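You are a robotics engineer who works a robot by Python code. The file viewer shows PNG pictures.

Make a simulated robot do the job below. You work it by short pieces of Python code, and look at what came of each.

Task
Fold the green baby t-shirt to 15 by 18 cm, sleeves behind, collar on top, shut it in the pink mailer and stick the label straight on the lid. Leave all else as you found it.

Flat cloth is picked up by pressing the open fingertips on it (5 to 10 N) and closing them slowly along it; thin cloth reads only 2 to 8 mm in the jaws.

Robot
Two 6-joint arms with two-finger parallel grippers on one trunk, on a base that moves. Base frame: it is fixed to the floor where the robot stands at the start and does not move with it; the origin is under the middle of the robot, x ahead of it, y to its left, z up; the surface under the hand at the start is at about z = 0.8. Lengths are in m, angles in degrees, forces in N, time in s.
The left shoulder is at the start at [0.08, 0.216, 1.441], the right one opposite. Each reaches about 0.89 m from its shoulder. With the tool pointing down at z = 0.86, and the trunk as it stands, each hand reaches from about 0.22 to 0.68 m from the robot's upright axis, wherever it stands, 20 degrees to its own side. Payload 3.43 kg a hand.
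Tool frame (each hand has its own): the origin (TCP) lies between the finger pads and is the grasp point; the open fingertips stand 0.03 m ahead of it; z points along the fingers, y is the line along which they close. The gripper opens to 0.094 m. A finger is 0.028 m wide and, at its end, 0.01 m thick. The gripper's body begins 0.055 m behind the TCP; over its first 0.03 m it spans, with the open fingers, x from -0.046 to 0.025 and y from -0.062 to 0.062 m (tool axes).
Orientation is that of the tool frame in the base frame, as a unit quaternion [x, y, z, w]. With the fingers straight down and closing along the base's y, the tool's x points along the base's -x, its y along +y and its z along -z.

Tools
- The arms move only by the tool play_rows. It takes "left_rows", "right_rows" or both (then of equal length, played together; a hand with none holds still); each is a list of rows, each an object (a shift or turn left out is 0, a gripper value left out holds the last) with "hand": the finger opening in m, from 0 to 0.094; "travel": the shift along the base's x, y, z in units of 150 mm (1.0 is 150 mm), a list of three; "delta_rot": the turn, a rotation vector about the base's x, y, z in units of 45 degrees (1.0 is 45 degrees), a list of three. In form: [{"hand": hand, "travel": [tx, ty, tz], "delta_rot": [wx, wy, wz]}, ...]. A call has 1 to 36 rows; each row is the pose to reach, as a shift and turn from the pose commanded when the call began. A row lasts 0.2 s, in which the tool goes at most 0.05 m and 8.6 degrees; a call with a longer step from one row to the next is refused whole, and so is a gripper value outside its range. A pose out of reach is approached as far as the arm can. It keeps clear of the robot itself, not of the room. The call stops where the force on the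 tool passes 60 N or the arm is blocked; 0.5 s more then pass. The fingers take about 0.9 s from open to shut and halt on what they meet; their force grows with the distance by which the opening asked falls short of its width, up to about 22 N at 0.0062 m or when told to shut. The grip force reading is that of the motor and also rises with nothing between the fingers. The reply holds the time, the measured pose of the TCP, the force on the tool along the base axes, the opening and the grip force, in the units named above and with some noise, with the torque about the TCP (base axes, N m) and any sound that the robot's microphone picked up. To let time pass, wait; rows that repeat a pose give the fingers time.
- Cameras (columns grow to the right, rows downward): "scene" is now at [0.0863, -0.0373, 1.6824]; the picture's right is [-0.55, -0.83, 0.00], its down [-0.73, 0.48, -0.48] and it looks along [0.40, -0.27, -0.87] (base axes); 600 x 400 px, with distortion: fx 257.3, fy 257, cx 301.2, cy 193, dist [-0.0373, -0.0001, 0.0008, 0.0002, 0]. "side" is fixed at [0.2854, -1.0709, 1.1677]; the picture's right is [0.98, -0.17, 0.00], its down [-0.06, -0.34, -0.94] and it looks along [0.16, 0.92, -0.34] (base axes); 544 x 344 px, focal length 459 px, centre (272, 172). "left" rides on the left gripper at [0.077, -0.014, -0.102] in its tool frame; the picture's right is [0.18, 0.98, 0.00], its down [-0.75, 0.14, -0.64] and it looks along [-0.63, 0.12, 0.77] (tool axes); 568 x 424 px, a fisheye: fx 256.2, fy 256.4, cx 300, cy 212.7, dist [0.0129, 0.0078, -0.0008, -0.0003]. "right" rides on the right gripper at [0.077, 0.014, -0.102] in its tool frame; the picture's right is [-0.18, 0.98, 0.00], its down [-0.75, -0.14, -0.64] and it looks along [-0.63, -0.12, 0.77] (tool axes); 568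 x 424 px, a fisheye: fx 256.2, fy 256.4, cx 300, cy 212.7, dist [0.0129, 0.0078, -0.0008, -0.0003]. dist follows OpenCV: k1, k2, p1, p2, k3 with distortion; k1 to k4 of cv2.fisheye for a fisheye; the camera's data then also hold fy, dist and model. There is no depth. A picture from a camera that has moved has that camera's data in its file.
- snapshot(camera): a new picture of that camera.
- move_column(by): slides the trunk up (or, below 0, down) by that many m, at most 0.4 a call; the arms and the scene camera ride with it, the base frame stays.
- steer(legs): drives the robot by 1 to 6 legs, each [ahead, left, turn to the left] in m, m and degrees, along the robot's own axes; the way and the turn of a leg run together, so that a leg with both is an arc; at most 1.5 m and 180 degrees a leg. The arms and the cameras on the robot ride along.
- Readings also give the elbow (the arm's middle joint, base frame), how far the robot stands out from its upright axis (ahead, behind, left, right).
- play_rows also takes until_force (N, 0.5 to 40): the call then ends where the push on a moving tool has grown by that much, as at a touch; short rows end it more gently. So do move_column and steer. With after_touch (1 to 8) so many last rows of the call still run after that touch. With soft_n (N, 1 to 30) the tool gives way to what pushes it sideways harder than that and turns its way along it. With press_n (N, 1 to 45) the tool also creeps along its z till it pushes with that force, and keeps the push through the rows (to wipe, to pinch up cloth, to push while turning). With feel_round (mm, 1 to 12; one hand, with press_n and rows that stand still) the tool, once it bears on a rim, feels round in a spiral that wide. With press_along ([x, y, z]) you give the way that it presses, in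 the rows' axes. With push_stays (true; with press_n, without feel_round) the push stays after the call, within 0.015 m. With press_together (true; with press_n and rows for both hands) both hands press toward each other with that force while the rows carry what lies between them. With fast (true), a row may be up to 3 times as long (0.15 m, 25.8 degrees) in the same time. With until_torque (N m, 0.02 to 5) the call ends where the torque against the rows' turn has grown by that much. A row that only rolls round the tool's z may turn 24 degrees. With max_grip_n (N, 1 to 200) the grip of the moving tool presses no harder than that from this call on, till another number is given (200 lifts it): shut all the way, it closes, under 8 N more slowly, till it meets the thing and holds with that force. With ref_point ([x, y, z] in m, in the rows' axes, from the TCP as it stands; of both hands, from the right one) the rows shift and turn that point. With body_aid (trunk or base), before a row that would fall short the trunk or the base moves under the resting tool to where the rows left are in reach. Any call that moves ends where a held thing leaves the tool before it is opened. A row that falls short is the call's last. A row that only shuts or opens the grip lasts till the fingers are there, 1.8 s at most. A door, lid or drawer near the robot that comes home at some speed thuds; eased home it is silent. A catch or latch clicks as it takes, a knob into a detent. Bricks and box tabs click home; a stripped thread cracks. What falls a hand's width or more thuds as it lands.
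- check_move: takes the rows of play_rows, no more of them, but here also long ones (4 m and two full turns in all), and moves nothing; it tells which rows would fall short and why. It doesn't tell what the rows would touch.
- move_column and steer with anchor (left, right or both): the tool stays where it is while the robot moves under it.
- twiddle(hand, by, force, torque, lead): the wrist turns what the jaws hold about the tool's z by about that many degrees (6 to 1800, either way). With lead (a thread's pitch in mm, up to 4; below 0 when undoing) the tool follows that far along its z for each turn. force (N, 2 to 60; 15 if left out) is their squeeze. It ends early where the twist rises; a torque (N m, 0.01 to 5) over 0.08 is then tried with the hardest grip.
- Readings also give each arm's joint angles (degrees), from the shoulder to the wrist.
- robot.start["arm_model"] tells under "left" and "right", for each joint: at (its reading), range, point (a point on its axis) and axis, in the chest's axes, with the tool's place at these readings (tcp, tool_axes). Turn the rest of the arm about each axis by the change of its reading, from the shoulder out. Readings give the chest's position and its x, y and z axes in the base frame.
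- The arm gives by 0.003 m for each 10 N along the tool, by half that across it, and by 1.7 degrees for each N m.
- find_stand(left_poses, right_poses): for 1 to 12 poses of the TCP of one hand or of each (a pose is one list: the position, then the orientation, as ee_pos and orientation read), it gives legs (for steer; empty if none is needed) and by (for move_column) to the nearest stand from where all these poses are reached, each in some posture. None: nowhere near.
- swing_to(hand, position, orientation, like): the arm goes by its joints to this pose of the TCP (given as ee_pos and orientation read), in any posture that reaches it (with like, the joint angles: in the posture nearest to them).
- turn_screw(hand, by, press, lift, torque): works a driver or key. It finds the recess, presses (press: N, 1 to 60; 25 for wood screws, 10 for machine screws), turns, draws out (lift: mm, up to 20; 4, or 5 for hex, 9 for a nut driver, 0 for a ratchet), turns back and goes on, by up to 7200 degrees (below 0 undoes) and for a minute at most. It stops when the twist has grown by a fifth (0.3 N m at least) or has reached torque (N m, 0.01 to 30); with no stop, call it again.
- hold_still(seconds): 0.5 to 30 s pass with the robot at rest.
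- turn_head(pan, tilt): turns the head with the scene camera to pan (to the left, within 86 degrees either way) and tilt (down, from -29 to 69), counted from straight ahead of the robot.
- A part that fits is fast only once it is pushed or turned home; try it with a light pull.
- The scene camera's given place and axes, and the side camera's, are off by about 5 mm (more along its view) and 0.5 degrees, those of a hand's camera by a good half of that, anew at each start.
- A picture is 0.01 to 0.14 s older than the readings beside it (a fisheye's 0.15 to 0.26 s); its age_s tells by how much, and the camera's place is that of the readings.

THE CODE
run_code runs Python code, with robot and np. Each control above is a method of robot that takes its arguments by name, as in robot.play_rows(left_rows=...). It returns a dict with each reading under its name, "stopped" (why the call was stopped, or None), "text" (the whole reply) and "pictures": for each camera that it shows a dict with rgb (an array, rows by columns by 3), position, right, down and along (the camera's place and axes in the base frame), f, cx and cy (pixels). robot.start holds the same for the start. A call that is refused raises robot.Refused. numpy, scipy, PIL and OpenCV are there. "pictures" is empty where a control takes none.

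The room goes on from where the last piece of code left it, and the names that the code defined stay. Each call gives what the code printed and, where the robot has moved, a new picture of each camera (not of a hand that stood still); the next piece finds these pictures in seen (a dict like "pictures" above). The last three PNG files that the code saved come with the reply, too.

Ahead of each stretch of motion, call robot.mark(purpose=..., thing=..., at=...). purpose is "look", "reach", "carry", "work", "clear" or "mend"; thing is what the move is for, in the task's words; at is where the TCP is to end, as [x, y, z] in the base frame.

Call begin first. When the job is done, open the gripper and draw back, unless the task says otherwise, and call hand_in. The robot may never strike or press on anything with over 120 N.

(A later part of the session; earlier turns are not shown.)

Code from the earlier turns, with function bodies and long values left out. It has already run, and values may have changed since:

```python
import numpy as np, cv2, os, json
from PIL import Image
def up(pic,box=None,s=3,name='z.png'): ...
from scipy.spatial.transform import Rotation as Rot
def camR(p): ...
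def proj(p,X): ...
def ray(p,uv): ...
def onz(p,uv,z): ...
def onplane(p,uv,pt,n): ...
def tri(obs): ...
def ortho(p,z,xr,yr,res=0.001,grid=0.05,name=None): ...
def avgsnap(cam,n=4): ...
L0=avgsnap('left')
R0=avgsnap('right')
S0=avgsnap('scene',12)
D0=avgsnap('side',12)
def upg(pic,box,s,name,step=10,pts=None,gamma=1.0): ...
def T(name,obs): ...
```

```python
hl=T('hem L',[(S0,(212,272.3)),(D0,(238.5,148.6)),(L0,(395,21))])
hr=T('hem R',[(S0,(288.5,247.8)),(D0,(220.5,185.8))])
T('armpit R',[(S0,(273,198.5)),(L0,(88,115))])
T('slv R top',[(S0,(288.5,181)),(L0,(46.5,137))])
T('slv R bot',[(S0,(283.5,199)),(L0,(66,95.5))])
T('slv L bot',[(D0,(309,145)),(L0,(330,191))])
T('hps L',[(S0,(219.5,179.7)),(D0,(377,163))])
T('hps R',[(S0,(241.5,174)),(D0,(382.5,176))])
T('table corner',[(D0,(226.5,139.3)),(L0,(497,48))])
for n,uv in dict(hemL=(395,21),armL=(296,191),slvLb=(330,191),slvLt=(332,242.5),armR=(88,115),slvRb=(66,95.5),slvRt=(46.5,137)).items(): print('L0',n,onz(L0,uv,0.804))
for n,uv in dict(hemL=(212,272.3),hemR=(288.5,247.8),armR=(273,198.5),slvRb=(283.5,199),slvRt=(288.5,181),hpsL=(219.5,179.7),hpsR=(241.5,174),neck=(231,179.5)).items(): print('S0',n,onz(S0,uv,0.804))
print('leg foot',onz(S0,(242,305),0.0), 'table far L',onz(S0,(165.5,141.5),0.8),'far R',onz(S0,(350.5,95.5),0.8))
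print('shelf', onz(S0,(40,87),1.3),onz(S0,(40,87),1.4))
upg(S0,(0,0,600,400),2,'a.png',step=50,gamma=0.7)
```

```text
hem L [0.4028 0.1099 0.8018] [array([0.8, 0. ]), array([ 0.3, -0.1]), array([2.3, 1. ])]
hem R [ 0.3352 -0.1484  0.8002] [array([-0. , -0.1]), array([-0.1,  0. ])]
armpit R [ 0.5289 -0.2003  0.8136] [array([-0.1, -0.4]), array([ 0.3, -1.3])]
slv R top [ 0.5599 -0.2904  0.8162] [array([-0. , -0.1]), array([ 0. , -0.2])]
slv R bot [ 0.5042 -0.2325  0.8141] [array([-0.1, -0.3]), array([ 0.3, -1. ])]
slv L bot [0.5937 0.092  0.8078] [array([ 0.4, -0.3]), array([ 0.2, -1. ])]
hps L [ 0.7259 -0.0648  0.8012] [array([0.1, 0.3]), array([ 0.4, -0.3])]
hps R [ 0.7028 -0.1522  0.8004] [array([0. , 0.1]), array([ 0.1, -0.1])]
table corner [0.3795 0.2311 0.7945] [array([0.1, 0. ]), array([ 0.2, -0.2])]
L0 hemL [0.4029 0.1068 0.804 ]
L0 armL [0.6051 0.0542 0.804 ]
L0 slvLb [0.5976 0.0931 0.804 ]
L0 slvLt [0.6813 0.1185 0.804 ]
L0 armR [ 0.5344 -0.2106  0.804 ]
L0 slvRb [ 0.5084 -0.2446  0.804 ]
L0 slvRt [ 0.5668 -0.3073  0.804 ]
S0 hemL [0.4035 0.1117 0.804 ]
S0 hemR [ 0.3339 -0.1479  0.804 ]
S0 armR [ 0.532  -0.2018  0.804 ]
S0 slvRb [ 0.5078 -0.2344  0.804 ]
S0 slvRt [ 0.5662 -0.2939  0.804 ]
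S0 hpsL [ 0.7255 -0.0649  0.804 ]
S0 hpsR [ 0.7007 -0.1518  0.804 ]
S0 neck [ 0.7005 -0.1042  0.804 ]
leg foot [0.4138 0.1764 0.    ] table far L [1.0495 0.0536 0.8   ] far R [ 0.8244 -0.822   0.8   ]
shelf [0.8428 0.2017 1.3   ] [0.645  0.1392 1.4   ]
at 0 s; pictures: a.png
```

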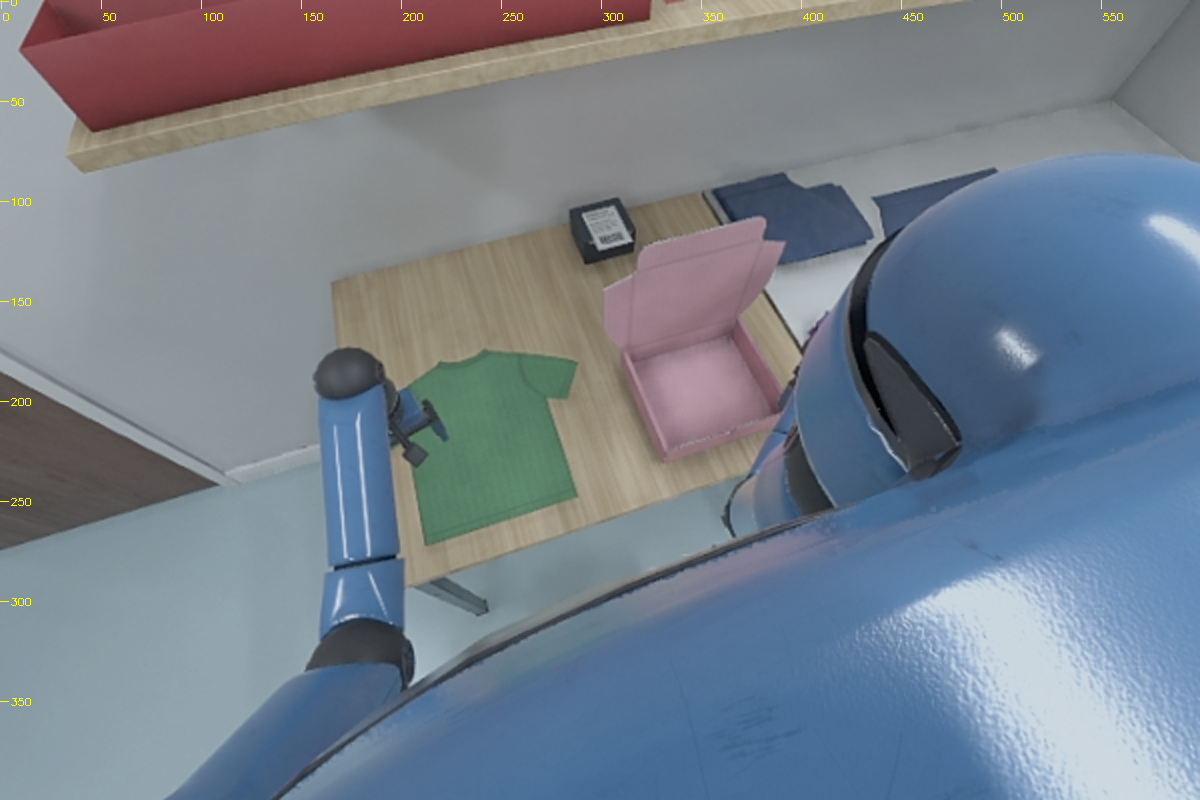

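```python
TH=np.radians(-14.7); RW=Rot.from_euler('z',TH)
def B(p): return RW.apply(np.asarray(p,float))       # table frame (a,b,z) -> base
def Wf(p): return RW.inv().apply(np.asarray(p,float))
R0t=Rot.from_quat([0,1,0,0])
def ori(yaw=0,ra=0,rb=0):
    # table-frame orientation: yaw about z first, then rb about b (negative: fingers point ahead), then ra about a (positive: fingers point left)
    return Rot.from_euler('x',ra,degrees=True)*Rot.from_euler('y',rb,degrees=True)*Rot.from_euler('z',yaw,degrees=True)*R0t
print(ori(0,30,0).apply([0,0,1]),ori(0,0,-30).apply([0,0,1]))
LU,LF=0.3645,0.3198
def armpts(stand,side,tip,R):
    a,b,h,zs=stand; c,s=np.cos(np.radians(h)),np.sin(np.radians(h)); sy=0.2157*(1 if side=='left' else -1)
    S=np.array([a+0.08*c-sy*s,b+0.08*s+sy*c,zs]); z=R.apply([0,0,1]); Wc=tip-0.235*z
    d=Wc-S; D=np.linalg.norm(d); hz=np.hypot(d[0],d[1]); e=np.array([d[0],d[1],0])/hz
    Dc=min(D,LU+LF-1e-4); al=np.arctan2(hz,-d[2])-np.arccos((LU**2+Dc**2-LF**2)/(2*LU*Dc))
    E=S+LU*(np.sin(al)*e+np.array([0,0,-np.cos(al)]))
    f=(Wc-E); fa=np.arctan2(f@e,-f[2])+np.radians(6.6); fd=np.sin(fa)*e+np.array([0,0,-np.cos(fa)])
    j6=np.degrees(np.arccos(np.clip(fd@z,-1,1)))
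    tcp=tip-0.03*z; cy=-0.014 if side=='left' else 0.014
    caps=[(S,E,0.052),(E,Wc,0.040),(Wc,tcp-0.11*z,0.040),
          (tcp+R.apply([-0.005,-0.04,-0.085]),tcp+R.apply([-0.005,0.04,-0.085]),0.035),
          (tcp+R.apply([0.077,cy,-0.11]),tcp+R.apply([0.03,cy,-0.125]),0.022),(tcp-0.055*z,tip-0.01*z,0.018)]
    return caps,D,j6
def segd(p,q,r,s):
    d1=q-p; d2=s-r; w=p-r; A=d1@d1; E=d2@d2; F=d2@w; C=d1@w; Bb=d1@d2; den=A*E-Bb*Bb
    t=np.clip((Bb*F-C*E)/den,0,1) if den>1e-12 else 0; u=(Bb*t+F)/E
    if u<0: u=0; t=np.clip(-C/A,0,1)
    elif u>1: u=1; t=np.clip((Bb-C)/A,0,1)
    return np.linalg.norm(p+t*d1-r-u*d2)
def clear(c1,c2): return min(segd(p,q,r,s)-r1-r2 for p,q,r1 in c1 for r,s,r2 in c2)
b0=0.075
def foldposes(s,th,ts,pre_h=0,pre_s=0):
    out=[]
    for f in (0,0.5,1):
        ph=np.pi*f
        h=(np.array([0.380,b0+s*(0.075+0.032*np.cos(ph)),0.8+0.03*np.sin(ph)+0.012*f]),ori(0,s*th*f,pre_h))
        sl=(np.array([0.622,b0+s*(0.075+(0.095 if f else 0.113)*np.cos(ph)),0.8+0.08*np.sin(ph)+0.015*f]),ori(0,s*ts*f,pre_s))
        out.append((h,sl))
    return out
def ev(stand,s,slv_hand,*k):
    hh='left' if slv_hand=='right' else 'right'; cl=[];Ds=[];js=[]
    for h,sl in foldposes(s,*k):
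        c1,D1,j1=armpts(stand,hh,*h); c2,D2,j2=armpts(stand,slv_hand,*sl)
        cl.append(clear(c1,c2)); Ds+= [D1,D2]; js+=[j1,j2]
    return min(cl),max(Ds),max(js)
import itertools
res=[]
for a,b,h,zs in itertools.product([0.06,0.1],[-0.05,0,0.04,0.075],[0,15,30],[1.25,1.33,1.41]):
    st=(a,b,h,zs); tot=[]
    for s in (1,-1):
        best=(-1,)
        for hand in ('left','right'):
            for k in [(30,30,0,0),(30,15,0,0),(30,40,0,0),(30,30,0,-15),(30,30,-15,-15)]:
                c,D,j=ev(st,s,hand,*k)
                if D<0.672 and j<113 and c>best[0]: best=(round(c,3),hand,k,round(D,3))
        tot.append(best)
    res.append((min(tot[0][0],tot[1][0]),st,tot))
res.sort(key=lambda r:-r[0])
for r in res[:14]: print(r)
```

```text
[ 0.     0.5   -0.866] [ 0.5    0.    -0.866]
(np.float64(0.067), (0.1, -0.05, 30, 1.41), [(np.float64(0.084), 'right', (30, 30, -15, -15), np.float64(0.662)), (np.float64(0.067), 'right', (30, 30, -15, -15), np.float64(0.635))])
(np.float64(0.03), (0.1, 0, 30, 1.41), [(np.float64(0.055), 'right', (30, 30, -15, -15), np.float64(0.629)), (np.float64(0.03), 'right', (30, 30, -15, -15), np.float64(0.605))])
(np.float64(0.027), (0.06, 0, 30, 1.41), [(np.float64(0.047), 'right', (30, 30, -15, -15), np.float64(0.648)), (np.float64(0.027), 'right', (30, 30, -15, -15), np.float64(0.624))])
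(np.float64(0.027), (0.1, 0.04, 15, 1.41), [(np.float64(0.047), 'right', (30, 30, -15, -15), np.float64(0.65)), (np.float64(0.027), 'right', (30, 30, -15, -15), np.float64(0.627))])
(np.float64(0.025), (0.06, 0.04, 15, 1.41), [(np.float64(0.042), 'right', (30, 30, -15, -15), np.float64(0.671)), (np.float64(0.025), 'right', (30, 30, -15, -15), np.float64(0.649))])
(np.float64(0.02), (0.1, 0.075, 0, 1.41), [(np.float64(0.02), 'left', (30, 30, -15, -15), np.float64(0.653)), (np.float64(0.02), 'right', (30, 30, -15, -15), np.float64(0.653))])
(np.float64(0.015), (0.06, 0, 15, 1.33), [(np.float64(0.061), 'right', (30, 30, -15, -15), np.float64(0.656)), (np.float64(0.015), 'right', (30, 30, -15, -15), np.float64(0.628))])
(np.float64(0.004), (0.06, 0.075, 0, 1.33), [(np.float64(0.004), 'left', (30, 30, -15, -15), np.float64(0.633)), (np.float64(0.004), 'right', (30, 30, -15, -15), np.float64(0.633))])
(np.float64(0.003), (0.06, 0.075, 15, 1.41), [(np.float64(0.022), 'right', (30, 30, -15, -15), np.float64(0.651)), (np.float64(0.003), 'right', (30, 15, 0, 0), np.float64(0.626))])
(np.float64(0.002), (0.1, 0.075, 15, 1.41), [(np.float64(0.029), 'right', (30, 40, 0, 0), np.float64(0.658)), (np.float64(0.002), 'right', (30, 30, 0, 0), np.float64(0.64))])
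(np.float64(0.001), (0.1, 0, 15, 1.41), [(np.float64(0.001), 'left', (30, 15, 0, 0), np.float64(0.664)), (np.float64(0.053), 'right', (30, 30, -15, -15), np.float64(0.651))])
(np.float64(0.001), (0.1, 0.04, 0, 1.41), [(np.float64(0.001), 'left', (30, 30, 0, 0), np.float64(0.671)), (np.float64(0.037), 'right', (30, 15, 0, 0), np.float64(0.664))])
(np.float64(-0.001), (0.06, 0.04, 15, 1.33), [(np.float64(0.041), 'right', (30, 30, -15, -15), np.float64(0.629)), (np.float64(-0.001), 'right', (30, 30, -15, -15), np.float64(0.603))])
(np.float64(-0.002), (0.06, 0.04, 30, 1.41), [(np.float64(0.026), 'right', (30, 40, 0, 0), np.float64(0.652)), (np.float64(-0.002), 'right', (30, 40, 0, 0), np.float64(0.667))])
at 0 s; pictures: none, as the robot has not moved
```

```python
def ev3(stand,s,slv_hand,*k):
    hh='left' if slv_hand=='right' else 'right'; o=[]
    for h,sl in foldposes(s,*k):
        c1,D1,j1=armpts(stand,hh,*h); c2,D2,j2=armpts(stand,slv_hand,*sl)
        o.append((round(clear(c1,c2),3),round(D2,3),round(j1),round(j2)))
    return [tuple(float(x) for x in t) for t in o]
for st in [(0.1,0.075,0,1.41),(0.12,0.075,0,1.44),(0.14,0.075,0,1.44),(0.12,0.03,10,1.44),(0.12,0.0,15,1.44),(0.12,-0.02,20,1.44)]:
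    print(st)
    for s,hand in ((1,'right'),(1,'left'),(-1,'right')):
        for k in [(30,30,0,0),(35,20,0,0),(30,30,-15,-15),(35,25,-20,-15)]:
            print('  ',s,hand,k,ev3(st,s,hand,*k))
# equivalent check at the present stand
state=dict(robot.start)
def cur(side): return np.array(state[side+'_ee_pos']),Rot.from_quat(state[side+'_orientation'])
def eqcheck(stand,L,Rr):
    a,b,h,zs=stand; Rh=Rot.from_euler('z',-h,degrees=True); rows={}
    for side,lst in (('left',L),('right',Rr)):
        p0,r0=cur(side); rr=[]
        for tip,R in lst:
            tcp=tip-0.03*R.apply([0,0,1]); p=Rh.apply(tcp-np.array([a,b,0]))+np.array([0,0,1.441-zs]); Rn=Rh*R
            rr.append(dict(hand=0.03,travel=list((p-p0)/0.15),delta_rot=list((Rn*r0.inv()).as_rotvec(degrees=True)/45)))
        rows[side+'_rows']=rr
    return robot.check_move(**rows)['text']
fp=foldposes(1,30,30,-15,-15)
print(eqcheck((0.12,0.075,0,1.44),[f[1] for f in fp],[f[0] for f in fp]))
fp=foldposes(1,30,30,0,0)
print(eqcheck((0.12,0.075,0,1.40),[f[1] for f in fp],[f[0] for f in fp]))
```

```text
, 97.0), (0.059, 0.653, 55.0, 87.0)]
   1 left (35, 25, -20, -15) [(0.023, 0.541, 85.0, 77.0), (0.052, 0.521, 71.0, 96.0), (0.087, 0.638, 44.0, 87.0)]
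   -1 right (30, 30, 0, 0) [(0.019, 0.58, 94.0, 91.0), (0.025, 0.569, 88.0, 108.0), (0.084, 0.688, 73.0, 83.0)]
   -1 right (35, 20, 0, 0) [(0.019, 0.58, 94.0, 91.0), (0.044, 0.559, 86.0, 107.0), (0.083, 0.66, 70.0, 90.0)]
   -1 right (30, 30, -15, -15) [(0.02, 0.541, 87.0, 77.0), (0.033, 0.526, 77.0, 97.0), (0.059, 0.653, 55.0, 87.0)]
   -1 right (35, 25, -20, -15) [(0.023, 0.541, 85.0, 77.0), (0.052, 0.521, 71.0, 96.0), (0.087, 0.638, 44.0, 87.0)]
(0.12, 0.075, 0, 1.44)
   1 right (30, 30, 0, 0) [(0.088, 0.711, 87.0, 63.0), (0.046, 0.58, 105.0, 90.0), (0.041, 0.602, 111.0, 78.0)]
   1 right (35, 20, 0, 0) [(0.088, 0.711, 87.0, 63.0), (0.034, 0.586, 107.0, 92.0), (0.024, 0.596, 113.0, 81.0)]
   1 right (30, 30, -15, -15) [(0.091, 0.681, 71.0, 56.0), (0.057, 0.543, 96.0, 78.0), (0.046, 0.566, 105.0, 64.0)]
   1 right (35, 25, -20, -15) [(0.11, 0.681, 67.0, 56.0), (0.061, 0.546, 96.0, 80.0), (0.044, 0.562, 107.0, 65.0)]
   1 left (30, 30, 0, 0) [(0.025, 0.586, 89.0, 86.0), (0.034, 0.57, 82.0, 104.0), (0.094, 0.693, 67.0, 81.0)]
   1 left (35, 20, 0, 0) [(0.025, 0.586, 89.0, 86.0), (0.052, 0.56, 80.0, 103.0), (0.094, 0.664, 64.0, 86.0)]
   1 left (30, 30, -15, -15) [(0.026, 0.549, 83.0, 72.0), (0.043, 0.53, 72.0, 93.0), (0.073, 0.66, 48.0, 84.0)]
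   1 left (35, 25, -20, -15) [(0.031, 0.549, 81.0, 72.0), (0.064, 0.525, 67.0, 93.0), (0.101, 0.645, 37.0, 83.0)]
   -1 right (30, 30, 0, 0) [(0.025, 0.586, 89.0, 86.0), (0.034, 0.57, 82.0, 104.0), (0.094, 0.693, 67.0, 81.0)]
   -1 right (35, 20, 0, 0) [(0.025, 0.586, 89.0, 86.0), (0.052, 0.56, 80.0, 103.0), (0.094, 0.664, 64.0, 86.0)]
   -1 right (30, 30, -15, -15) [(0.026, 0.549, 83.0, 72.0), (0.043, 0.53, 72.0, 93.0), (0.073, 0.66, 48.0, 84.0)]
   -1 right (35, 25, -20, -15) [(0.031, 0.549, 81.0, 72.0), (0.064, 0.525, 67.0, 93.0), (0.101, 0.645, 37.0, 83.0)]
(0.14, 0.075, 0, 1.44)
   1 right (30, 30, 0, 0) [(0.092, 0.699, 86.0, 62.0), (0.048, 0.566, 105.0, 91.0), (0.04, 0.588, 112.0, 79.0)]
   1 right (35, 20, 0, 0) [(0.092, 0.699, 86.0, 62.0), (0.035, 0.572, 107.0, 93.0), (0.023, 0.582, 114.0, 82.0)]
   1 right (30, 30, -15, -15) [(0.083, 0.671, 71.0, 62.0), (0.062, 0.53, 97.0, 79.0), (0.047, 0.554, 107.0, 64.0)]
   1 right (35, 25, -20, -15) [(0.102, 0.671, 68.0, 62.0), (0.065, 0.533, 97.0, 81.0), (0.046, 0.55, 108.0, 65.0)]
   1 left (30, 30, 0, 0) [(0.024, 0.571, 89.0, 87.0), (0.036, 0.555, 82.0, 106.0), (0.086, 0.681, 65.0, 85.0)]
   1 left (35, 20, 0, 0) [(0.024, 0.571, 89.0, 87.0), (0.054, 0.546, 79.0, 105.0), (0.091, 0.652, 62.0, 90.0)]
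   1 left (30, 30, -15, -15) [(0.027, 0.536, 83.0, 73.0), (0.047, 0.517, 72.0, 95.0), (0.073, 0.65, 47.0, 87.0)]
   1 left (35, 25, -20, -15) [(0.032, 0.536, 82.0, 73.0), (0.068, 0.512, 67.0, 94.0), (0.101, 0.634, 36.0, 86.0)]
   -1 right (30, 30, 0, 0) [(0.024, 0.571, 89.0, 87.0), (0.036, 0.555, 82.0, 106.0), (0.086, 0.681, 65.0, 85.0)]
   -1 right (35, 20, 0, 0) [(0.024, 0.571, 89.0, 87.0), (0.054, 0.546, 79.0, 105.0), (0.091, 0.652, 62.0, 90.0)]
   -1 right (30, 30, -15, -15) [(0.027, 0.536, 83.0, 73.0), (0.047, 0.517, 72.0, 95.0), (0.073, 0.65, 47.0, 87.0)]
   -1 right (35, 25, -20, -15) [(0.032, 0.536, 82.0, 73.0), (0.068, 0.512, 67.0, 94.0), (0.101, 0.634, 36.0, 86.0)]
(0.12, 0.03, 10, 1.44)
   1 right (30, 30, 0, 0) [(0.097, 0.706, 88.0, 63.0), (0.062, 0.567, 103.0, 90.0), (0.054, 0.581, 108.0, 77.0)]
   1 right (35, 20, 0, 0) [(0.097, 0.706, 88.0, 63.0), (0.049, 0.574, 104.0, 92.0), (0.034, 0.577, 111.0, 80.0)]
   1 right (30, 30, -15, -15) [(0.1, 0.68, 70.0, 58.0), (0.076, 0.533, 91.0, 79.0), (0.065, 0.549, 101.0, 62.0)]
   1 right (35, 25, -20, -15) [(0.118, 0.68, 63.0, 58.0), (0.082, 0.536, 90.0, 81.0), (0.063, 0.546, 102.0, 64.0)]
   1 left (30, 30, 0, 0) [(0.015, 0.613, 88.0, 84.0), (0.019, 0.588, 81.0, 101.0), (0.085, 0.701, 62.0, 80.0)]
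   1 left (35, 20, 0, 0) [(0.015, 0.613, 88.0, 84.0), (0.036, 0.58, 78.0, 100.0), (0.09, 0.674, 58.0, 81.0)]
   1 left (30, 30, -15, -15) [(0.009, 0.575, 84.0, 71.0), (0.022, 0.546, 74.0, 90.0), (0.063, 0.665, 48.0, 80.0)]
   1 left (35, 25, -20, -15) [(0.014, 0.575, 83.0, 71.0), (0.042, 0.542, 70.0, 90.0), (0.089, 0.651, 39.0, 80.0)]
   -1 right (30, 30, 0, 0) [(0.04, 0.562, 89.0, 88.0), (0.05, 0.554, 84.0, 107.0), (0.102, 0.687, 73.0, 82.0)]
   -1 right (35, 20, 0, 0) [(0.04, 0.562, 89.0, 88.0), (0.068, 0.544, 82.0, 105.0), (0.101, 0.656, 71.0, 90.0)]
   -1 right (30, 30, -15, -15) [(0.045, 0.528, 81.0, 73.0), (0.063, 0.518, 71.0, 96.0), (0.085, 0.657, 52.0, 87.0)]
   -1 right (35, 25, -20, -15) [(0.051, 0.528, 78.0, 73.0), (0.083, 0.512, 64.0, 95.0), (0.109, 0.641, 42.0, 87.0)]
(0.12, 0.0, 15, 1.44)
   1 right (30, 30, 0, 0) [(0.102, 0.709, 88.0, 63.0), (0.072, 0.565, 101.0, 89.0), (0.065, 0.574, 106.0, 76.0)]
   1 right (35, 20, 0, 0) [(0.102, 0.709, 88.0, 63.0), (0.059, 0.572, 103.0, 92.0), (0.044, 0.571, 108.0, 80.0)]
   1 right (30, 30, -15, -15) [(0.109, 0.685, 69.0, 53.0), (0.088, 0.533, 88.0, 79.0), (0.078, 0.543, 98.0, 60.0)]
   1 right (35, 25, -20, -15) [(0.118, 0.685, 62.0, 53.0), (0.094, 0.536, 85.0, 81.0), (0.076, 0.541, 98.0, 63.0)]
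   1 left (30, 30, 0, 0) [(0.011, 0.629, 88.0, 81.0), (0.009, 0.597, 81.0, 99.0), (0.08, 0.703, 60.0, 79.0)]
   1 left (35, 20, 0, 0) [(0.011, 0.629, 88.0, 81.0), (0.026, 0.59, 78.0, 99.0), (0.087, 0.678, 55.0, 79.0)]
   1 left (30, 30, -15, -15) [(-0.001, 0.59, 84.0, 70.0), (0.007, 0.553, 75.0, 88.0), (0.054, 0.665, 49.0, 78.0)]
   1 left (35, 25, -20, -15) [(0.005, 0.59, 84.0, 70.0), (0.027, 0.55, 71.0, 88.0), (0.08, 0.652, 41.0, 78.0)]
   -1 right (30, 30, 0, 0) [(0.051, 0.553, 89.0, 88.0), (0.061, 0.551, 85.0, 108.0), (0.106, 0.688, 76.0, 83.0)]
   -1 right (35, 20, 0, 0) [(0.051, 0.553, 89.0, 88.0), (0.079, 0.54, 84.0, 106.0), (0.105, 0.657, 76.0, 90.0)]
   -1 right (30, 30, -15, -15) [(0.06, 0.521, 80.0, 73.0), (0.075, 0.516, 71.0, 97.0), (0.094, 0.66, 56.0, 88.0)]
   -1 right (35, 25, -20, -15) [(0.066, 0.521, 77.0, 73.0), (0.09, 0.51, 63.0, 96.0), (0.114, 0.643, 46.0, 87.0)]
(0.12, -0.02, 20, 1.44)
   1 right (30, 30, 0, 0) [(0.105, 0.706, 89.0, 63.0), (0.078, 0.558, 100.0, 89.0), (0.07, 0.566, 104.0, 76.0)]
   1 right (35, 20, 0, 0) [(0.105, 0.706, 89.0, 63.0), (0.065, 0.566, 101.0, 92.0), (0.049, 0.563, 106.0, 80.0)]
   1 right (30, 30, -15, -15) [(0.109, 0.683, 70.0, 56.0), (0.094, 0.528, 86.0, 79.0), (0.085, 0.536, 95.0, 59.0)]
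   1 right (35, 25, -20, -15) [(0.118, 0.683, 63.0, 56.0), (0.101, 0.532, 82.0, 81.0), (0.084, 0.534, 95.0, 62.0)]
   1 left (30, 30, 0, 0) [(0.015, 0.646, 88.0, 78.0), (0.006, 0.609, 80.0, 97.0), (0.076, 0.709, 58.0, 78.0)]
   1 left (35, 20, 0, 0) [(0.015, 0.646, 88.0, 78.0), (0.022, 0.603, 77.0, 97.0), (0.101, 0.685, 53.0, 71.0)]
   1 left (30, 30, -15, -15) [(-0.003, 0.606, 85.0, 68.0), (-0.001, 0.564, 76.0, 86.0), (0.054, 0.67, 50.0, 75.0)]
   1 left (35, 25, -20, -15) [(0.004, 0.606, 84.0, 68.0), (0.017, 0.561, 72.0, 86.0), (0.076, 0.657, 43.0, 75.0)]
   -1 right (30, 30, 0, 0) [(0.057, 0.544, 89.0, 89.0), (0.067, 0.544, 87.0, 109.0), (0.11, 0.685, 79.0, 84.0)]
   -1 right (35, 20, 0, 0) [(0.057, 0.544, 89.0, 89.0), (0.085, 0.532, 85.0, 107.0), (0.105, 0.652, 79.0, 92.0)]
   -1 right (30, 30, -15, -15) [(0.067, 0.513, 78.0, 73.0), (0.082, 0.511, 71.0, 99.0), (0.098, 0.657, 59.0, 89.0)]
   -1 right (35, 25, -20, -15) [(0.074, 0.513, 75.0, 73.0), (0.094, 0.505, 63.0, 97.0), (0.115, 0.641, 51.0, 89.0)]
right hand would fall short: row 1, 2, 3 (row 1: the arm would meet the robot's body; short by 0.553 m and 12.0 degrees; another posture of the arm reaches the last pose; with body_aid the robot looks for a place from which the rows are in reach)
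right hand would fall short: row 1, 2, 3 (row 1: the arm would meet the robot's body; short by 0.538 m and 0.0 degrees; another posture of the arm reaches the last pose; with body_aid the robot looks for a place from which the rows are in reach)
at 0 s; pictures: scene, side
```

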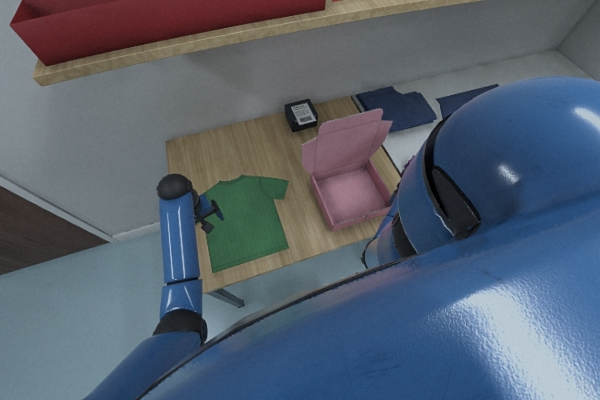

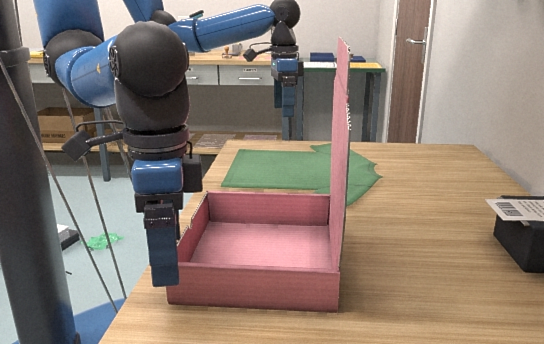

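```python
def eqcheck(stand,L,Rr,via=True):
    a,b,h,zs=stand; Rh=Rot.from_euler('z',-h,degrees=True); rows={}
    for side,lst in (('left',L),('right',Rr)):
        p0,r0=cur(side); rr=[]
        if via:
            p=np.array([0.42,0.25 if side=='left' else -0.35,0.97]); rr.append(dict(hand=0.03,travel=list((p-p0)/0.15),delta_rot=[0,0,0]))
        for tip,R in lst:
            tcp=tip-0.03*R.apply([0,0,1]); p=Rh.apply(tcp-np.array([a,b,0]))+np.array([0,0,1.441-zs]); Rn=Rh*R
            rr.append(dict(hand=0.03,travel=list((p-p0)/0.15),delta_rot=list((Rn*r0.inv()).as_rotvec(degrees=True)/45)))
        rows[side+'_rows']=rr
    return robot.check_move(**rows)['text']
for st in [(0.125,0.02,14.7,1.38),(0.125,0.02,14.7,1.36),(0.125,0.0,14.7,1.37)]:
    for s in (1,-1):
        for k in [(35,30,0,0),(35,30,-10,-10)]:
            fp=foldposes(s,*k)
            print(st,s,k,ev3(st,s,'right',*k)); print('    ',eqcheck(st,[f[0] for f in fp],[f[1] for f in fp])[:250])
    Ls=[];Rs=[]
    for f in (0,.25,.5,.75,1):
        ph=np.pi*f; a=0.54+0.15*np.cos(ph); z=0.8+0.12*np.sin(ph)+0.015*f
        Ls.append((np.array([a,b0+0.056,z]),ori(-90,-6,-35*f))); Rs.append((np.array([a,b0-0.056,z]),ori(90,6,-35*f)))
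    print('  last',[(round(clear(armpts(st,'left',*l)[0],armpts(st,'right',*r)[0]),3),round(armpts(st,'left',*l)[1],3)) for l,r in zip(Ls,Rs)],eqcheck(st,Ls,Rs)[:400])
```

```text
(0.125, 0.02, 14.7, 1.38) 1 (35, 30, 0, 0) [(0.065, 0.662, 99.0, 81.0), (0.052, 0.52, 114.0, 101.0), (0.032, 0.524, 120.0, 87.0)]
     left hand would fall short: row 4 (row 4: joint 5 at its end (1 is at the shoulder); short by 0.036 m and 14.0 degrees; no clear posture reaches the last pose from here; it does with the base -0.1 m ahead and 0.0 to the left; it does with the tool tu
(0.125, 0.02, 14.7, 1.38) 1 (35, 30, -10, -10) [(0.071, 0.642, 87.0, 79.0), (0.063, 0.494, 106.0, 94.0), (0.041, 0.5, 114.0, 77.0)]
     left hand would fall short: row 4 (row 4: the arm would meet the robot's body; short by 0.029 m and 10.0 degrees; no clear posture reaches the last pose from here; it does with the base -0.1 m ahead and 0.0 to the left; it does with the tool turned b
(0.125, 0.02, 14.7, 1.38) -1 (35, 30, 0, 0) [(0.036, 0.505, 100.0, 99.0), (0.043, 0.506, 94.0, 118.0), (0.073, 0.639, 82.0, 106.0)]
     left hand would fall short: row 2, 3 (row 2: the arm would meet the robot's body; short by 0.039 m and 1.0 degrees; another posture of the arm reaches the last pose; with body_aid the robot looks for a place from which the rows are in reach)
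right ha
(0.125, 0.02, 14.7, 1.38) -1 (35, 30, -10, -10) [(0.04, 0.479, 94.0, 90.0), (0.042, 0.479, 84.0, 111.0), (0.068, 0.618, 68.0, 103.0)]
     left hand would fall short: row 2, 3 (row 2: the arm would meet the robot's body; short by 0.068 m and 3.0 degrees; another posture of the arm reaches the last pose; with body_aid the robot looks for a place from which the rows are in reach)
  last [(np.float64(0.056), np.float64(0.65)), (np.float64(0.055), np.float64(0.539)), (np.float64(0.052), np.float64(0.406)), (np.float64(0.05), np.float64(0.343)), (np.float64(0.047), np.float64(0.401))] right hand would fall short: row 6 (row 6: the arm would meet the robot's body; short by 0.053 m and 5.0 degrees; no clear posture reaches the last pose from here; it does with the base 0.0 m ahead and 0.1 to the left; it does with the tool turned by [4.0, 14.0, 2.0] degrees about the base axes; with body_aid the robot looks for a place from which the rows are in reach)
(0.125, 0.02, 14.7, 1.36) 1 (35, 30, 0, 0) [(0.059, 0.652, 102.0, 86.0), (0.052, 0.51, 118.0, 104.0), (0.031, 0.511, 123.0, 91.0)]
     left hand would fall short: row 3, 4 (row 3: joint 5 at its end (1 is at the shoulder); short by 0.008 m and 2.0 degrees; no clear posture reaches the last pose from here; it does with the base -0.1 m ahead and 0.0 to the left; it does with the tool 
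(0.125, 0.02, 14.7, 1.36) 1 (35, 30, -10, -10) [(0.067, 0.632, 90.0, 84.0), (0.064, 0.484, 109.0, 97.0), (0.04, 0.485, 117.0, 80.0)]
     left hand would fall short: row 4 (row 4: the arm would meet the robot's body; short by 0.029 m and 10.0 degrees; no clear posture reaches the last pose from here; it does with the base -0.1 m ahead and 0.0 to the left; it does with the tool turned b
(0.125, 0.02, 14.7, 1.36) -1 (35, 30, 0, 0) [(0.036, 0.492, 103.0, 103.0), (0.03, 0.496, 97.0, 121.0), (0.067, 0.628, 85.0, 110.0)]
     left hand would fall short: row 2, 3 (row 2: the arm would meet the robot's body; short by 0.039 m and 1.0 degrees; another posture of the arm reaches the last pose; with body_aid the robot looks for a place from which the rows are in reach)
right ha
(0.125, 0.02, 14.7, 1.36) -1 (35, 30, -10, -10) [(0.04, 0.465, 97.0, 93.0), (0.031, 0.468, 88.0, 114.0), (0.054, 0.606, 71.0, 107.0)]
     left hand would fall short: row 2, 3 (row 2: the arm would meet the robot's body; short by 0.069 m and 3.0 degrees; another posture of the arm reaches the last pose; with body_aid the robot looks for a place from which the rows are in reach)
  last [(np.float64(0.056), np.float64(0.64)), (np.float64(0.055), np.float64(0.53)), (np.float64(0.052), np.float64(0.395)), (np.float64(0.05), np.float64(0.327)), (np.float64(0.047), np.float64(0.382))] right hand would fall short: row 6 (row 6: the arm would meet the robot's body; short by 0.053 m and 5.0 degrees; no clear posture reaches the last pose from here; it does with the base 0.0 m ahead and 0.1 to the left; it does with the tool turned by [4.0, 14.0, 2.0] degrees about the base axes; with body_aid the robot looks for a place from which the rows are in reach)
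(0.125, 0.0, 14.7, 1.37) 1 (35, 30, 0, 0) [(0.072, 0.67, 100.0, 79.0), (0.059, 0.525, 115.0, 101.0), (0.042, 0.522, 120.0, 88.0)]
     left hand would fall short: row 4 (row 4: joint 5 at its end (1 is at the shoulder); short by 0.04 m and 15.0 degrees; no clear posture reaches the last pose from here; it does with the base -0.1 m ahead and 0.0 to the left; it does with the tool tur
(0.125, 0.0, 14.7, 1.37) 1 (35, 30, -10, -10) [(0.075, 0.651, 88.0, 79.0), (0.07, 0.5, 106.0, 95.0), (0.052, 0.497, 115.0, 77.0)]
     left hand would fall short: row 4 (row 4: the arm would meet the robot's body; short by 0.018 m and 7.0 degrees; no clear posture reaches the last pose from here; it does with the base -0.1 m ahead and 0.0 to the left; it does with the tool turned by
(0.125, 0.0, 14.7, 1.37) -1 (35, 30, 0, 0) [(0.048, 0.501, 102.0, 101.0), (0.046, 0.51, 96.0, 120.0), (0.078, 0.646, 86.0, 106.0)]
     left hand would fall short: row 2 (row 2: the arm would meet the robot's body; short by 0.023 m and 1.0 degrees; another posture of the arm reaches the last pose; with body_aid the robot looks for a place from which the rows are in reach)
right hand 
(0.125, 0.0, 14.7, 1.37) -1 (35, 30, -10, -10) [(0.053, 0.475, 95.0, 91.0), (0.044, 0.483, 86.0, 113.0), (0.07, 0.624, 72.0, 104.0)]
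     left hand would fall short: row 2, 3 (row 2: the arm would meet the robot's body; short by 0.048 m and 2.0 degrees; another posture of the arm reaches the last pose; with body_aid the robot looks for a place from which the rows are in reach)
  last [(np.float64(0.056), np.float64(0.642)), (np.float64(0.055), np.float64(0.531)), (np.float64(0.052), np.float64(0.397)), (np.float64(0.05), np.float64(0.33)), (np.float64(0.047), np.float64(0.387))] right hand would fall short: row 6 (row 6: the arm would meet the robot's body; short by 0.059 m and 6.0 degrees; no clear posture reaches the last pose from here; it does with the base 0.0 m ahead and 0.1 to the left; it does with the tool turned by [4.0, 14.0, 2.0] degrees about the base axes; with body_aid the robot looks for a place from which the rows are in reach)
at 0 s; pictures: scene, side
```

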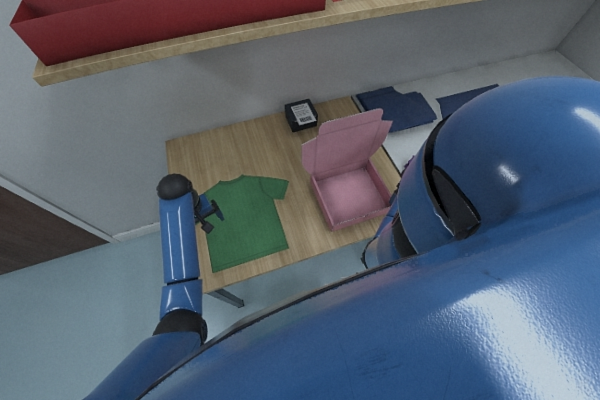

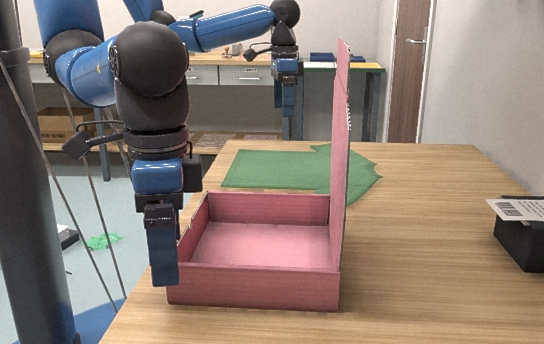

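```python
import time, re
def lastposes(t=30):
    Ls=[];Rs=[]
    for f in (0,.25,.5,.75,1):
        ph=np.pi*f; a=0.54+0.15*np.cos(ph); z=0.8+0.12*np.sin(ph)+0.015*f
        Ls.append((np.array([a,b0+0.056,z]),ori(-90,-6,-t*f))); Rs.append((np.array([a,b0-0.056,z]),ori(90,6,-t*f)))
    return Ls,Rs
def short(t):
    m=re.findall(r'(left|right) hand would fall short: row ([\d, ]+) \(row \d+: ([^;]+); short by ([\d.]+) m and ([\d.]+)',t)
    return 'ok' if not m else ' '.join('%s[%s|%s|%s]'%(x[0][0],x[1].replace(' ',''),x[2][-12:],x[3]) for x in m)
t0=time.time()
for st in [(0.06,0.0,14.7,1.36),(0.06,0.03,14.7,1.34),(0.04,0.0,14.7,1.32),(0.08,-0.02,14.7,1.38),(0.08,-0.04,20,1.38),(0.08,-0.06,28,1.38),(0.06,-0.04,22,1.34),(0.07,0.02,8,1.36),(0.07,0.075,0,1.36)]:
    print(st)
    for s,k in ((1,(30,30,-10,-15)),(1,(30,30,0,-25)),(-1,(30,25,0,-10)),(-1,(30,25,-15,-15))):
        fp=foldposes(s,*k); print('   ',s,k,[x[:2] for x in ev3(st,s,'right',*k)],short(eqcheck(st,[f[0] for f in fp],[f[1] for f in fp])))
    print('    last',short(eqcheck(st,*lastposes())))
print(time.time()-t0)
```

```text
(0.06, 0.0, 14.7, 1.36)
    1 (30, 30, -10, -15) [(0.054, 0.671), (0.053, 0.528), (0.051, 0.524)] ok
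    1 (30, 30, 0, -25) [(-0.011, 0.658), (0.009, 0.511), (0.024, 0.508)] l[4|he shoulder)|0.015] r[2,3|he other arm|0.013]
    -1 (30, 25, 0, -10) [(0.038, 0.515), (0.032, 0.519), (0.036, 0.64)] ok
    -1 (30, 25, -15, -15) [(0.047, 0.503), (0.035, 0.506), (0.059, 0.629)] l[2|robot's body|0.02]
    last l[2|is stretched|0.01]
(0.06, 0.03, 14.7, 1.34)
    1 (30, 30, -10, -15) [(0.036, 0.642), (0.044, 0.503), (0.038, 0.504)] ok
    1 (30, 30, 0, -25) [(-0.018, 0.627), (0.003, 0.484), (0.017, 0.486)] l[3,4|he shoulder)|0.015] r[2|he other arm|0.013]
    -1 (30, 25, 0, -10) [(0.024, 0.499), (0.013, 0.496), (0.021, 0.612)] l[2|robot's body|0.02] r[4|he other arm|0.12]
    -1 (30, 25, -15, -15) [(0.029, 0.486), (0.012, 0.482), (0.031, 0.6)] l[2,3|robot's body|0.045]
    last l[2|is stretched|0.004]
(0.04, 0.0, 14.7, 1.32)
    1 (30, 30, -10, -15) [(0.041, 0.664), (0.049, 0.524), (0.051, 0.513)] ok
    1 (30, 30, 0, -25) [(-0.017, 0.649), (0.006, 0.505), (0.025, 0.494)] l[2,3,4|he other arm|0.009] r[2,3|he other arm|0.023]
    -1 (30, 25, 0, -10) [(0.034, 0.506), (0.014, 0.517), (0.025, 0.632)] r[4|he other arm|0.116]
    -1 (30, 25, -15, -15) [(0.034, 0.493), (0.014, 0.502), (0.035, 0.62)] l[2|robot's body|0.018]
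    last l[2|is stretched|0.01]
(0.08, -0.02, 14.7, 1.38)
    1 (30, 30, -10, -15) [(0.081, 0.685), (0.064, 0.535), (0.063, 0.529)] ok
    1 (30, 30, 0, -25) [(0.002, 0.673), (0.016, 0.52), (0.031, 0.516)] l[3|he other arm|0.04] r[2,3|he other arm|0.008]
    -1 (30, 25, 0, -10) [(0.049, 0.517), (0.044, 0.524), (0.048, 0.651)] ok
    -1 (30, 25, -15, -15) [(0.061, 0.506), (0.054, 0.511), (0.078, 0.641)] l[2|robot's body|0.019]
    last ok
(0.08, -0.04, 20, 1.38)
    1 (30, 30, -10, -15) [(0.077, 0.681), (0.07, 0.528), (0.07, 0.52)] ok
    1 (30, 30, 0, -25) [(0.005, 0.671), (0.02, 0.515), (0.035, 0.508)] ok
    -1 (30, 25, 0, -10) [(0.054, 0.506), (0.049, 0.515), (0.052, 0.646)] ok
    -1 (30, 25, -15, -15) [(0.068, 0.495), (0.057, 0.504), (0.079, 0.636)] l[2|robot's body|0.021]
    last l[2|is stretched|0.019]
(0.08, -0.06, 28, 1.38)
    1 (30, 30, -10, -15) [(0.073, 0.668), (0.075, 0.513), (0.074, 0.505)] ok
    1 (30, 30, 0, -25) [(0.006, 0.659), (0.024, 0.5), (0.038, 0.494)] ok
    -1 (30, 25, 0, -10) [(0.056, 0.49), (0.053, 0.499), (0.054, 0.632)] l[2|robot's body|0.019]
    -1 (30, 25, -15, -15) [(0.07, 0.48), (0.058, 0.488), (0.075, 0.623)] l[2,3|robot's body|0.033]
    last l[2,3|is stretched|0.051]
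(0.06, -0.04, 22, 1.34)
    1 (30, 30, -10, -15) [(0.058, 0.665), (0.065, 0.515), (0.066, 0.501)] ok
    1 (30, 30, 0, -25) [(-0.004, 0.652), (0.016, 0.499), (0.034, 0.486)] l[2,3,4|he other arm|0.005] r[3|he other arm|0.113]
    -1 (30, 25, 0, -10) [(0.05, 0.489), (0.03, 0.503), (0.041, 0.629)] ok
    -1 (30, 25, -15, -15) [(0.052, 0.477), (0.033, 0.49), (0.051, 0.619)] l[2|robot's body|0.015]
    last l[2|is stretched|0.026]
(0.07, 0.02, 8, 1.36)
    1 (30, 30, -10, -15) [(0.052, 0.675), (0.048, 0.534), (0.046, 0.532)] ok
    1 (30, 30, 0, -25) [(-0.014, 0.661), (0.005, 0.516), (0.021, 0.515)] l[2,3,4|he other arm|0.008] r[2,3|he other arm|0.029]
    -1 (30, 25, 0, -10) [(0.034, 0.524), (0.028, 0.526), (0.033, 0.644)] ok
    -1 (30, 25, -15, -15) [(0.042, 0.511), (0.034, 0.512), (0.058, 0.633)] l[2|robot's body|0.016]
    last ok
(0.07, 0.075, 0, 1.36)
    1 (30, 30, -10, -15) [(0.032, 0.666), (0.028, 0.536), (0.023, 0.545)] l[4|he shoulder)|0.011]
    1 (30, 30, 0, -25) [(-0.028, 0.65), (-0.009, 0.515), (0.005, 0.526)] l[2,3,4|he other arm|0.016] r[2|he other arm|0.056]
    -1 (30, 25, 0, -10) [(0.014, 0.543), (0.009, 0.532), (0.017, 0.64)] r[3,4|he other arm|0.04]
    -1 (30, 25, -15, -15) [(0.017, 0.53), (0.022, 0.518), (0.04, 0.628)] l[2|robot's body|0.018]
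    last ok
5.58143949508667
at 0 s; pictures: scene, side
```

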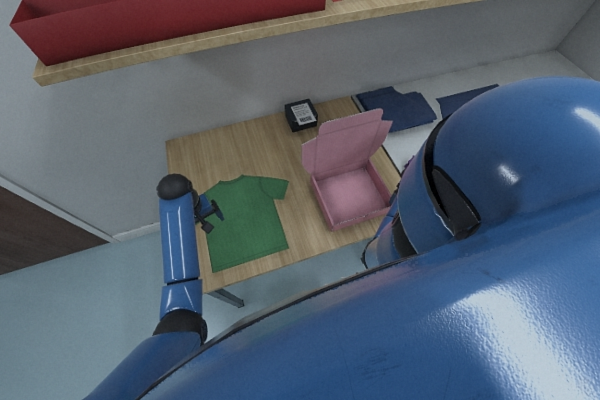

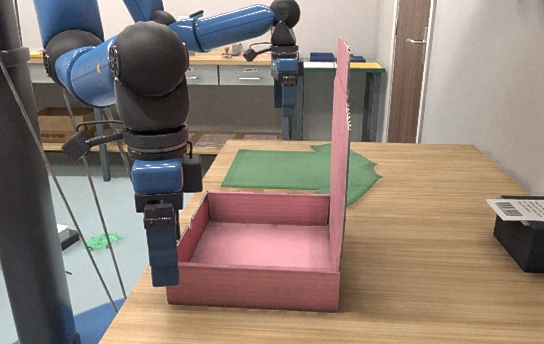

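```python
def foldposes2(s,h0,h1,ts,pre_s,yaw=-90):
    out=[]
    for f in (0,0.25,0.5,0.75,1):
        ph=np.pi*f
        h=(np.array([0.400,b0+s*(0.075+0.055*np.cos(ph)),0.8+0.045*np.sin(ph)+0.012*f]),ori(yaw,s*(h0+(h1-h0)*f),0))
        sl=(np.array([0.622,b0+s*(0.075+(0.095 if f else 0.113)*np.cos(ph)),0.8+0.08*np.sin(ph)+0.015*f]),ori(0,s*ts*f,pre_s))
        out.append((h,sl))
    return out
for st in [(0.08,-0.01,14.7,1.37),(0.07,-0.01,14.7,1.37),(0.08,-0.02,14.7,1.38)]:
    print(st)
    for s,k in ((1,(-15,35,30,-10)),(1,(-15,25,30,-10)),(1,(-20,45,35,-10)),(-1,(-10,35,25,-8)),(-1,(0,35,25,-8)),(-1,(-15,45,25,-8,90))):
        fp=foldposes2(s,*k)
        print('   ',s,k,[round(float(clear(armpts(st,'left',*h)[0],armpts(st,'right',*sl)[0])),3) for h,sl in fp],short(eqcheck(st,[f[0] for f in fp],[f[1] for f in fp])))
    print('    last',short(eqcheck(st,*lastposes())))
p,r=cur('right')
for n,uv,x in (('blue L',(98,395),0.02),('blue R',(515,395),0.02),('blue top',(300,328),0.025),('rail L',(121,315),0.02),('rail R',(495,275),0.02),('rail R2',(455,234),0.02),('tipL',(214,163),0.014),('tipR',(381,135),0.014),('tipRo',(394,135),0.014),('stepR',(425,158),0.014)):
    X=onplane(R0,uv,p+r.apply([x,0,0]),r.apply([1,0,0])); print(n,r.inv().apply(X-p))
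```

```text
(0.08, -0.01, 14.7, 1.37)
    1 (-15, 35, 30, -10) [0.038, 0.036, 0.038, 0.028, 0.003] l[5,6|he shoulder)|0.018]
    1 (-15, 25, 30, -10) [0.038, 0.035, 0.037, 0.037, 0.034] ok
    1 (-20, 45, 35, -10) [0.034, 0.035, 0.038, 0.015, -0.01] l[5,6|he shoulder)|0.032]
    -1 (-10, 35, 25, -8) [-0.021, -0.0, 0.021, 0.04, 0.042] l[2,3|robot's body|0.038] r[4|he other arm|0.075]
    -1 (0, 35, 25, -8) [0.018, 0.025, 0.037, 0.044, 0.042] l[2|robot's body|0.004]
    -1 (-15, 45, 25, -8, 90) [-0.04, -0.005, -0.002, 0.02, 0.039] l[2,3,4|robot's body|0.059] r[3,4,6|he other arm|0.015]
    last ok
(0.07, -0.01, 14.7, 1.37)
    1 (-15, 35, 30, -10) [0.038, 0.036, 0.038, 0.026, 0.002] l[5,6|he shoulder)|0.012]
    1 (-15, 25, 30, -10) [0.038, 0.035, 0.037, 0.037, 0.034] ok
    1 (-20, 45, 35, -10) [0.034, 0.035, 0.038, 0.013, -0.011] l[5,6|he shoulder)|0.03]
    -1 (-10, 35, 25, -8) [-0.022, -0.002, 0.02, 0.039, 0.042] l[2,3|robot's body|0.031] r[3|he other arm|0.052]
    -1 (0, 35, 25, -8) [0.017, 0.024, 0.036, 0.044, 0.042] ok
    -1 (-15, 45, 25, -8, 90) [-0.042, -0.006, -0.0, 0.021, 0.039] l[2,3,4|robot's body|0.052] r[3,6|he other arm|0.034]
    last l[2|is stretched|0.005]
(0.08, -0.02, 14.7, 1.38)
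    1 (-15, 35, 30, -10) [0.038, 0.036, 0.038, 0.031, 0.008] r[2|is stretched|0.011]
    1 (-15, 25, 30, -10) [0.038, 0.035, 0.037, 0.037, 0.034] r[2|is stretched|0.011]
    1 (-20, 45, 35, -10) [0.034, 0.035, 0.038, 0.018, -0.004] l[5,6|he shoulder)|0.012] r[2|is stretched|0.011]
    -1 (-10, 35, 25, -8) [-0.017, 0.004, 0.026, 0.044, 0.042] l[2,3|robot's body|0.029] r[3,4|he other arm|0.048]
    -1 (0, 35, 25, -8) [0.023, 0.03, 0.041, 0.044, 0.042] ok
    -1 (-15, 45, 25, -8, 90) [-0.036, -0.001, 0.007, 0.028, 0.039] l[2,3|robot's body|0.051] r[3|he other arm|0.011]
    last ok
blue L [ 0.02   -0.0541 -0.0992]
blue R [ 0.02    0.0502 -0.1008]
blue top [ 0.025   0.0053 -0.0768]
rail L [ 0.02   -0.0563 -0.0711]
rail R [ 0.02    0.0582 -0.0695]
rail R2 [ 0.02    0.0527 -0.0521]
tipL [ 0.014  -0.0516  0.0364]
tipR [0.014  0.0514 0.036 ]
tipRo [0.014  0.0588 0.034 ]
stepR [0.014  0.0657 0.004 ]
at 0 s; pictures: scene, side
```

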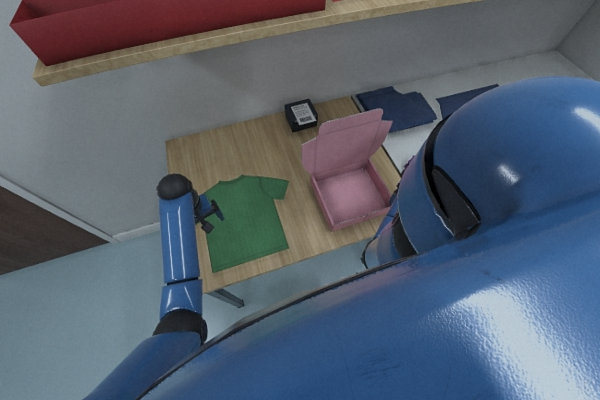

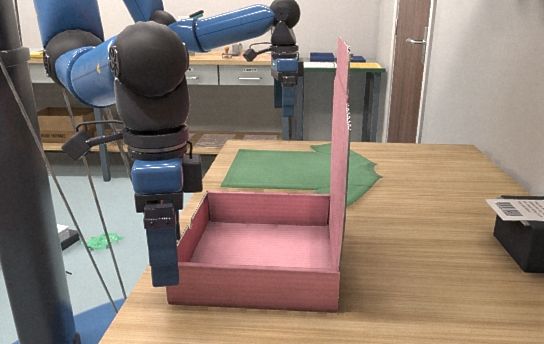

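```python
from scipy.interpolate import CubicSpline, PchipInterpolator
from scipy.spatial.transform import Slerp
def upd(r):
    global state
    state={**state,**{k:v for k,v in r.items() if k!='pictures'}}
    return r
def tipW(side):
    p,r=cur(side); R=RW.inv()*r
    return Wf(p)+0.03*R.apply([0,0,1]),R
def tcpB(tip,R): return B(np.asarray(tip,float)-0.03*R.apply([0,0,1]))
def rep(r=None):
    if r is not None:
        print('stopped:',r.get('stopped'),'| clock',r.get('clock'), '|', [l for l in r['text'].split('\n') if not re.match(r'(left_|right_|clock|trunk|robot x|stands|chest|head)',l)])
    for s in ('left','right'):
        t,R=tipW(s); print(' ',s,'tip',t,'z',R.apply([0,0,1]).round(2),'gap',state[s+'_finger_gap'],'gripF',state[s+'_gripper_force'],'F',Wf(state[s+'_contact_force']).round(1))
grip={'left':0.094,'right':0.094}
def mkrows(side,poses):
    p0,r0=cur(side); rows=[]
    for tip,R,g in poses:
        row=dict(travel=[float(x) for x in (tcpB(tip,R)-p0)/0.15],delta_rot=[float(x) for x in ((RW*R)*r0.inv()).as_rotvec(degrees=True)/45])
        if g is not None: row['hand']=float(np.clip(g,0,0.094))
        rows.append(row)
    return rows
def curve(side,wps,start=None):
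    # wps: list of (tip,R,grip or None); a smooth curve through them, u from 0 to len(wps)
    t0,r0=tipW(side) if start is None else start
    P=np.array([t0]+[np.asarray(w[0],float) for w in wps]); Rs=[r0]+[w[1] for w in wps]
    G=[grip[side]]
    for w in wps: G.append(G[-1] if w[2] is None else w[2])
    return P,Rs,np.array(G),any(w[2] is not None for w in wps)
def plan(wp,v=0.036,w=7.0,nmin=3,ease=True):
    # wp: {side: waypoints}, equal counts; gives {side: poses}
    C={s:curve(s,x) for s,x in wp.items()}; n=len(next(iter(wp.values())))
    seg=np.full(n,0.3)
    for s,(P,Rs,G,_) in C.items():
        for i in range(n):
            d=max(np.linalg.norm(P[i+1]-P[i]),np.linalg.norm(tcpB(P[i+1],Rs[i+1])-tcpB(P[i],Rs[i])))
            seg[i]=max(seg[i],d/v,np.degrees((Rs[i+1]*Rs[i].inv()).magnitude())/w,abs(G[i+1]-G[i])/0.025)
    K=np.r_[0,np.cumsum(seg)]; N=max(nmin,int(np.ceil(K[-1]+(1.2 if ease else 0))))
    while True:
        t=np.arange(1,N+1)/N
        if ease:
            e=min(0.3,1.5/N); tt=np.linspace(0,1,401); vel=np.minimum(1,np.minimum(tt,1-tt)/e+0.15); cs=np.r_[0,np.cumsum((vel[1:]+vel[:-1])/2)]; u=np.interp(t,tt,cs/cs[-1])*K[-1]
        else: u=t*K[-1]
        u=np.clip(u,0,K[-1]); out={}; ok=True
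        for s,(P,Rs,G,hg) in C.items():
            X=PchipInterpolator(K,P)(u); RR=Slerp(K,Rot.concatenate(Rs))(u); GG=np.interp(u,K,G)
            out[s]=[(X[i],RR[i],GG[i] if hg else None) for i in range(N)]
            pp=np.array([tcpB(P[0],Rs[0])]+[tcpB(X[i],RR[i]) for i in range(N)]); ra=[Rs[0]]+[RR[i] for i in range(N)]
            if np.linalg.norm(np.diff(pp,axis=0),axis=1).max()>0.048 or max(np.degrees((ra[i+1]*ra[i].inv()).magnitude()) for i in range(N))>8.3: ok=False
        if ok: return out
        N+=1
def chk(poses):
    t=robot.check_move(**{s+'_rows':mkrows(s,p) for s,p in poses.items()})['text']; return t
def play(poses,check=True,**kw):
    if check:
        t=chk(poses)
        if 'fall short' in t: raise RuntimeError(t)
    r=upd(robot.play_rows(**{s+'_rows':mkrows(s,p) for s,p in poses.items()},**kw))
    for s,p in poses.items():
        gs=[x[2] for x in p if x[2] is not None]
        if gs: grip[s]=float(gs[-1])
    rep(r); return r
def mark(purpose,thing,tip,R=None):
    robot.mark(purpose=purpose,thing=thing,at=[round(float(x),3) for x in tcpB(tip,R if R is not None else ori())])
SH='green baby t-shirt'
mark('reach',SH,(0.622,-0.115,0.803),ori(0,0,-8))
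r=upd(robot.steer(legs=[[0.069,-0.032,0]])); rep(r); print(state['robot x, y, heading'])
dz=0.07
wp={'right':[((0.47,-0.36,0.97),ori(8,0,-3),0.07),((0.51,-0.16,0.98),ori(2,0,-6),0.05),((0.60,-0.095,0.87+dz),ori(0,0,-8),0.04)],
    'left':[((0.50,0.11,0.935),ori(-20,0,0),0.07),((0.43,0.04,0.94),ori(-62,0,0),0.05),((0.39,-0.045,0.87+dz),ori(-90,0,0),0.04)]}
ps=plan(wp); print(len(ps['left']),chk(ps))
```

```text
stopped: None | clock 1.8 | []
  left tip [0.5625 0.157  0.9147] z [-0. -0. -1.] gap 0.0941 gripF 0.0 F [-1.3  0.1 -0.4]
  right tip [ 0.462  -0.5094  0.8812] z [-0.  0. -1.] gap 0.0941 gripF 0.1 F [0.3 0.4 0. ]
[0.0684, -0.0322, 0.3]
17 right hand would fall short: row 5, 6, 7, 8, 9, 10, 11, 12 (row 5: joint 5 at its end (1 is at the shoulder); short by 0.022 m and 1.0 degrees; another posture of the arm reaches the last pose; with body_aid the robot looks for a place from which the rows are in reach)
at 2 s; pictures: scene, right, left, side
```

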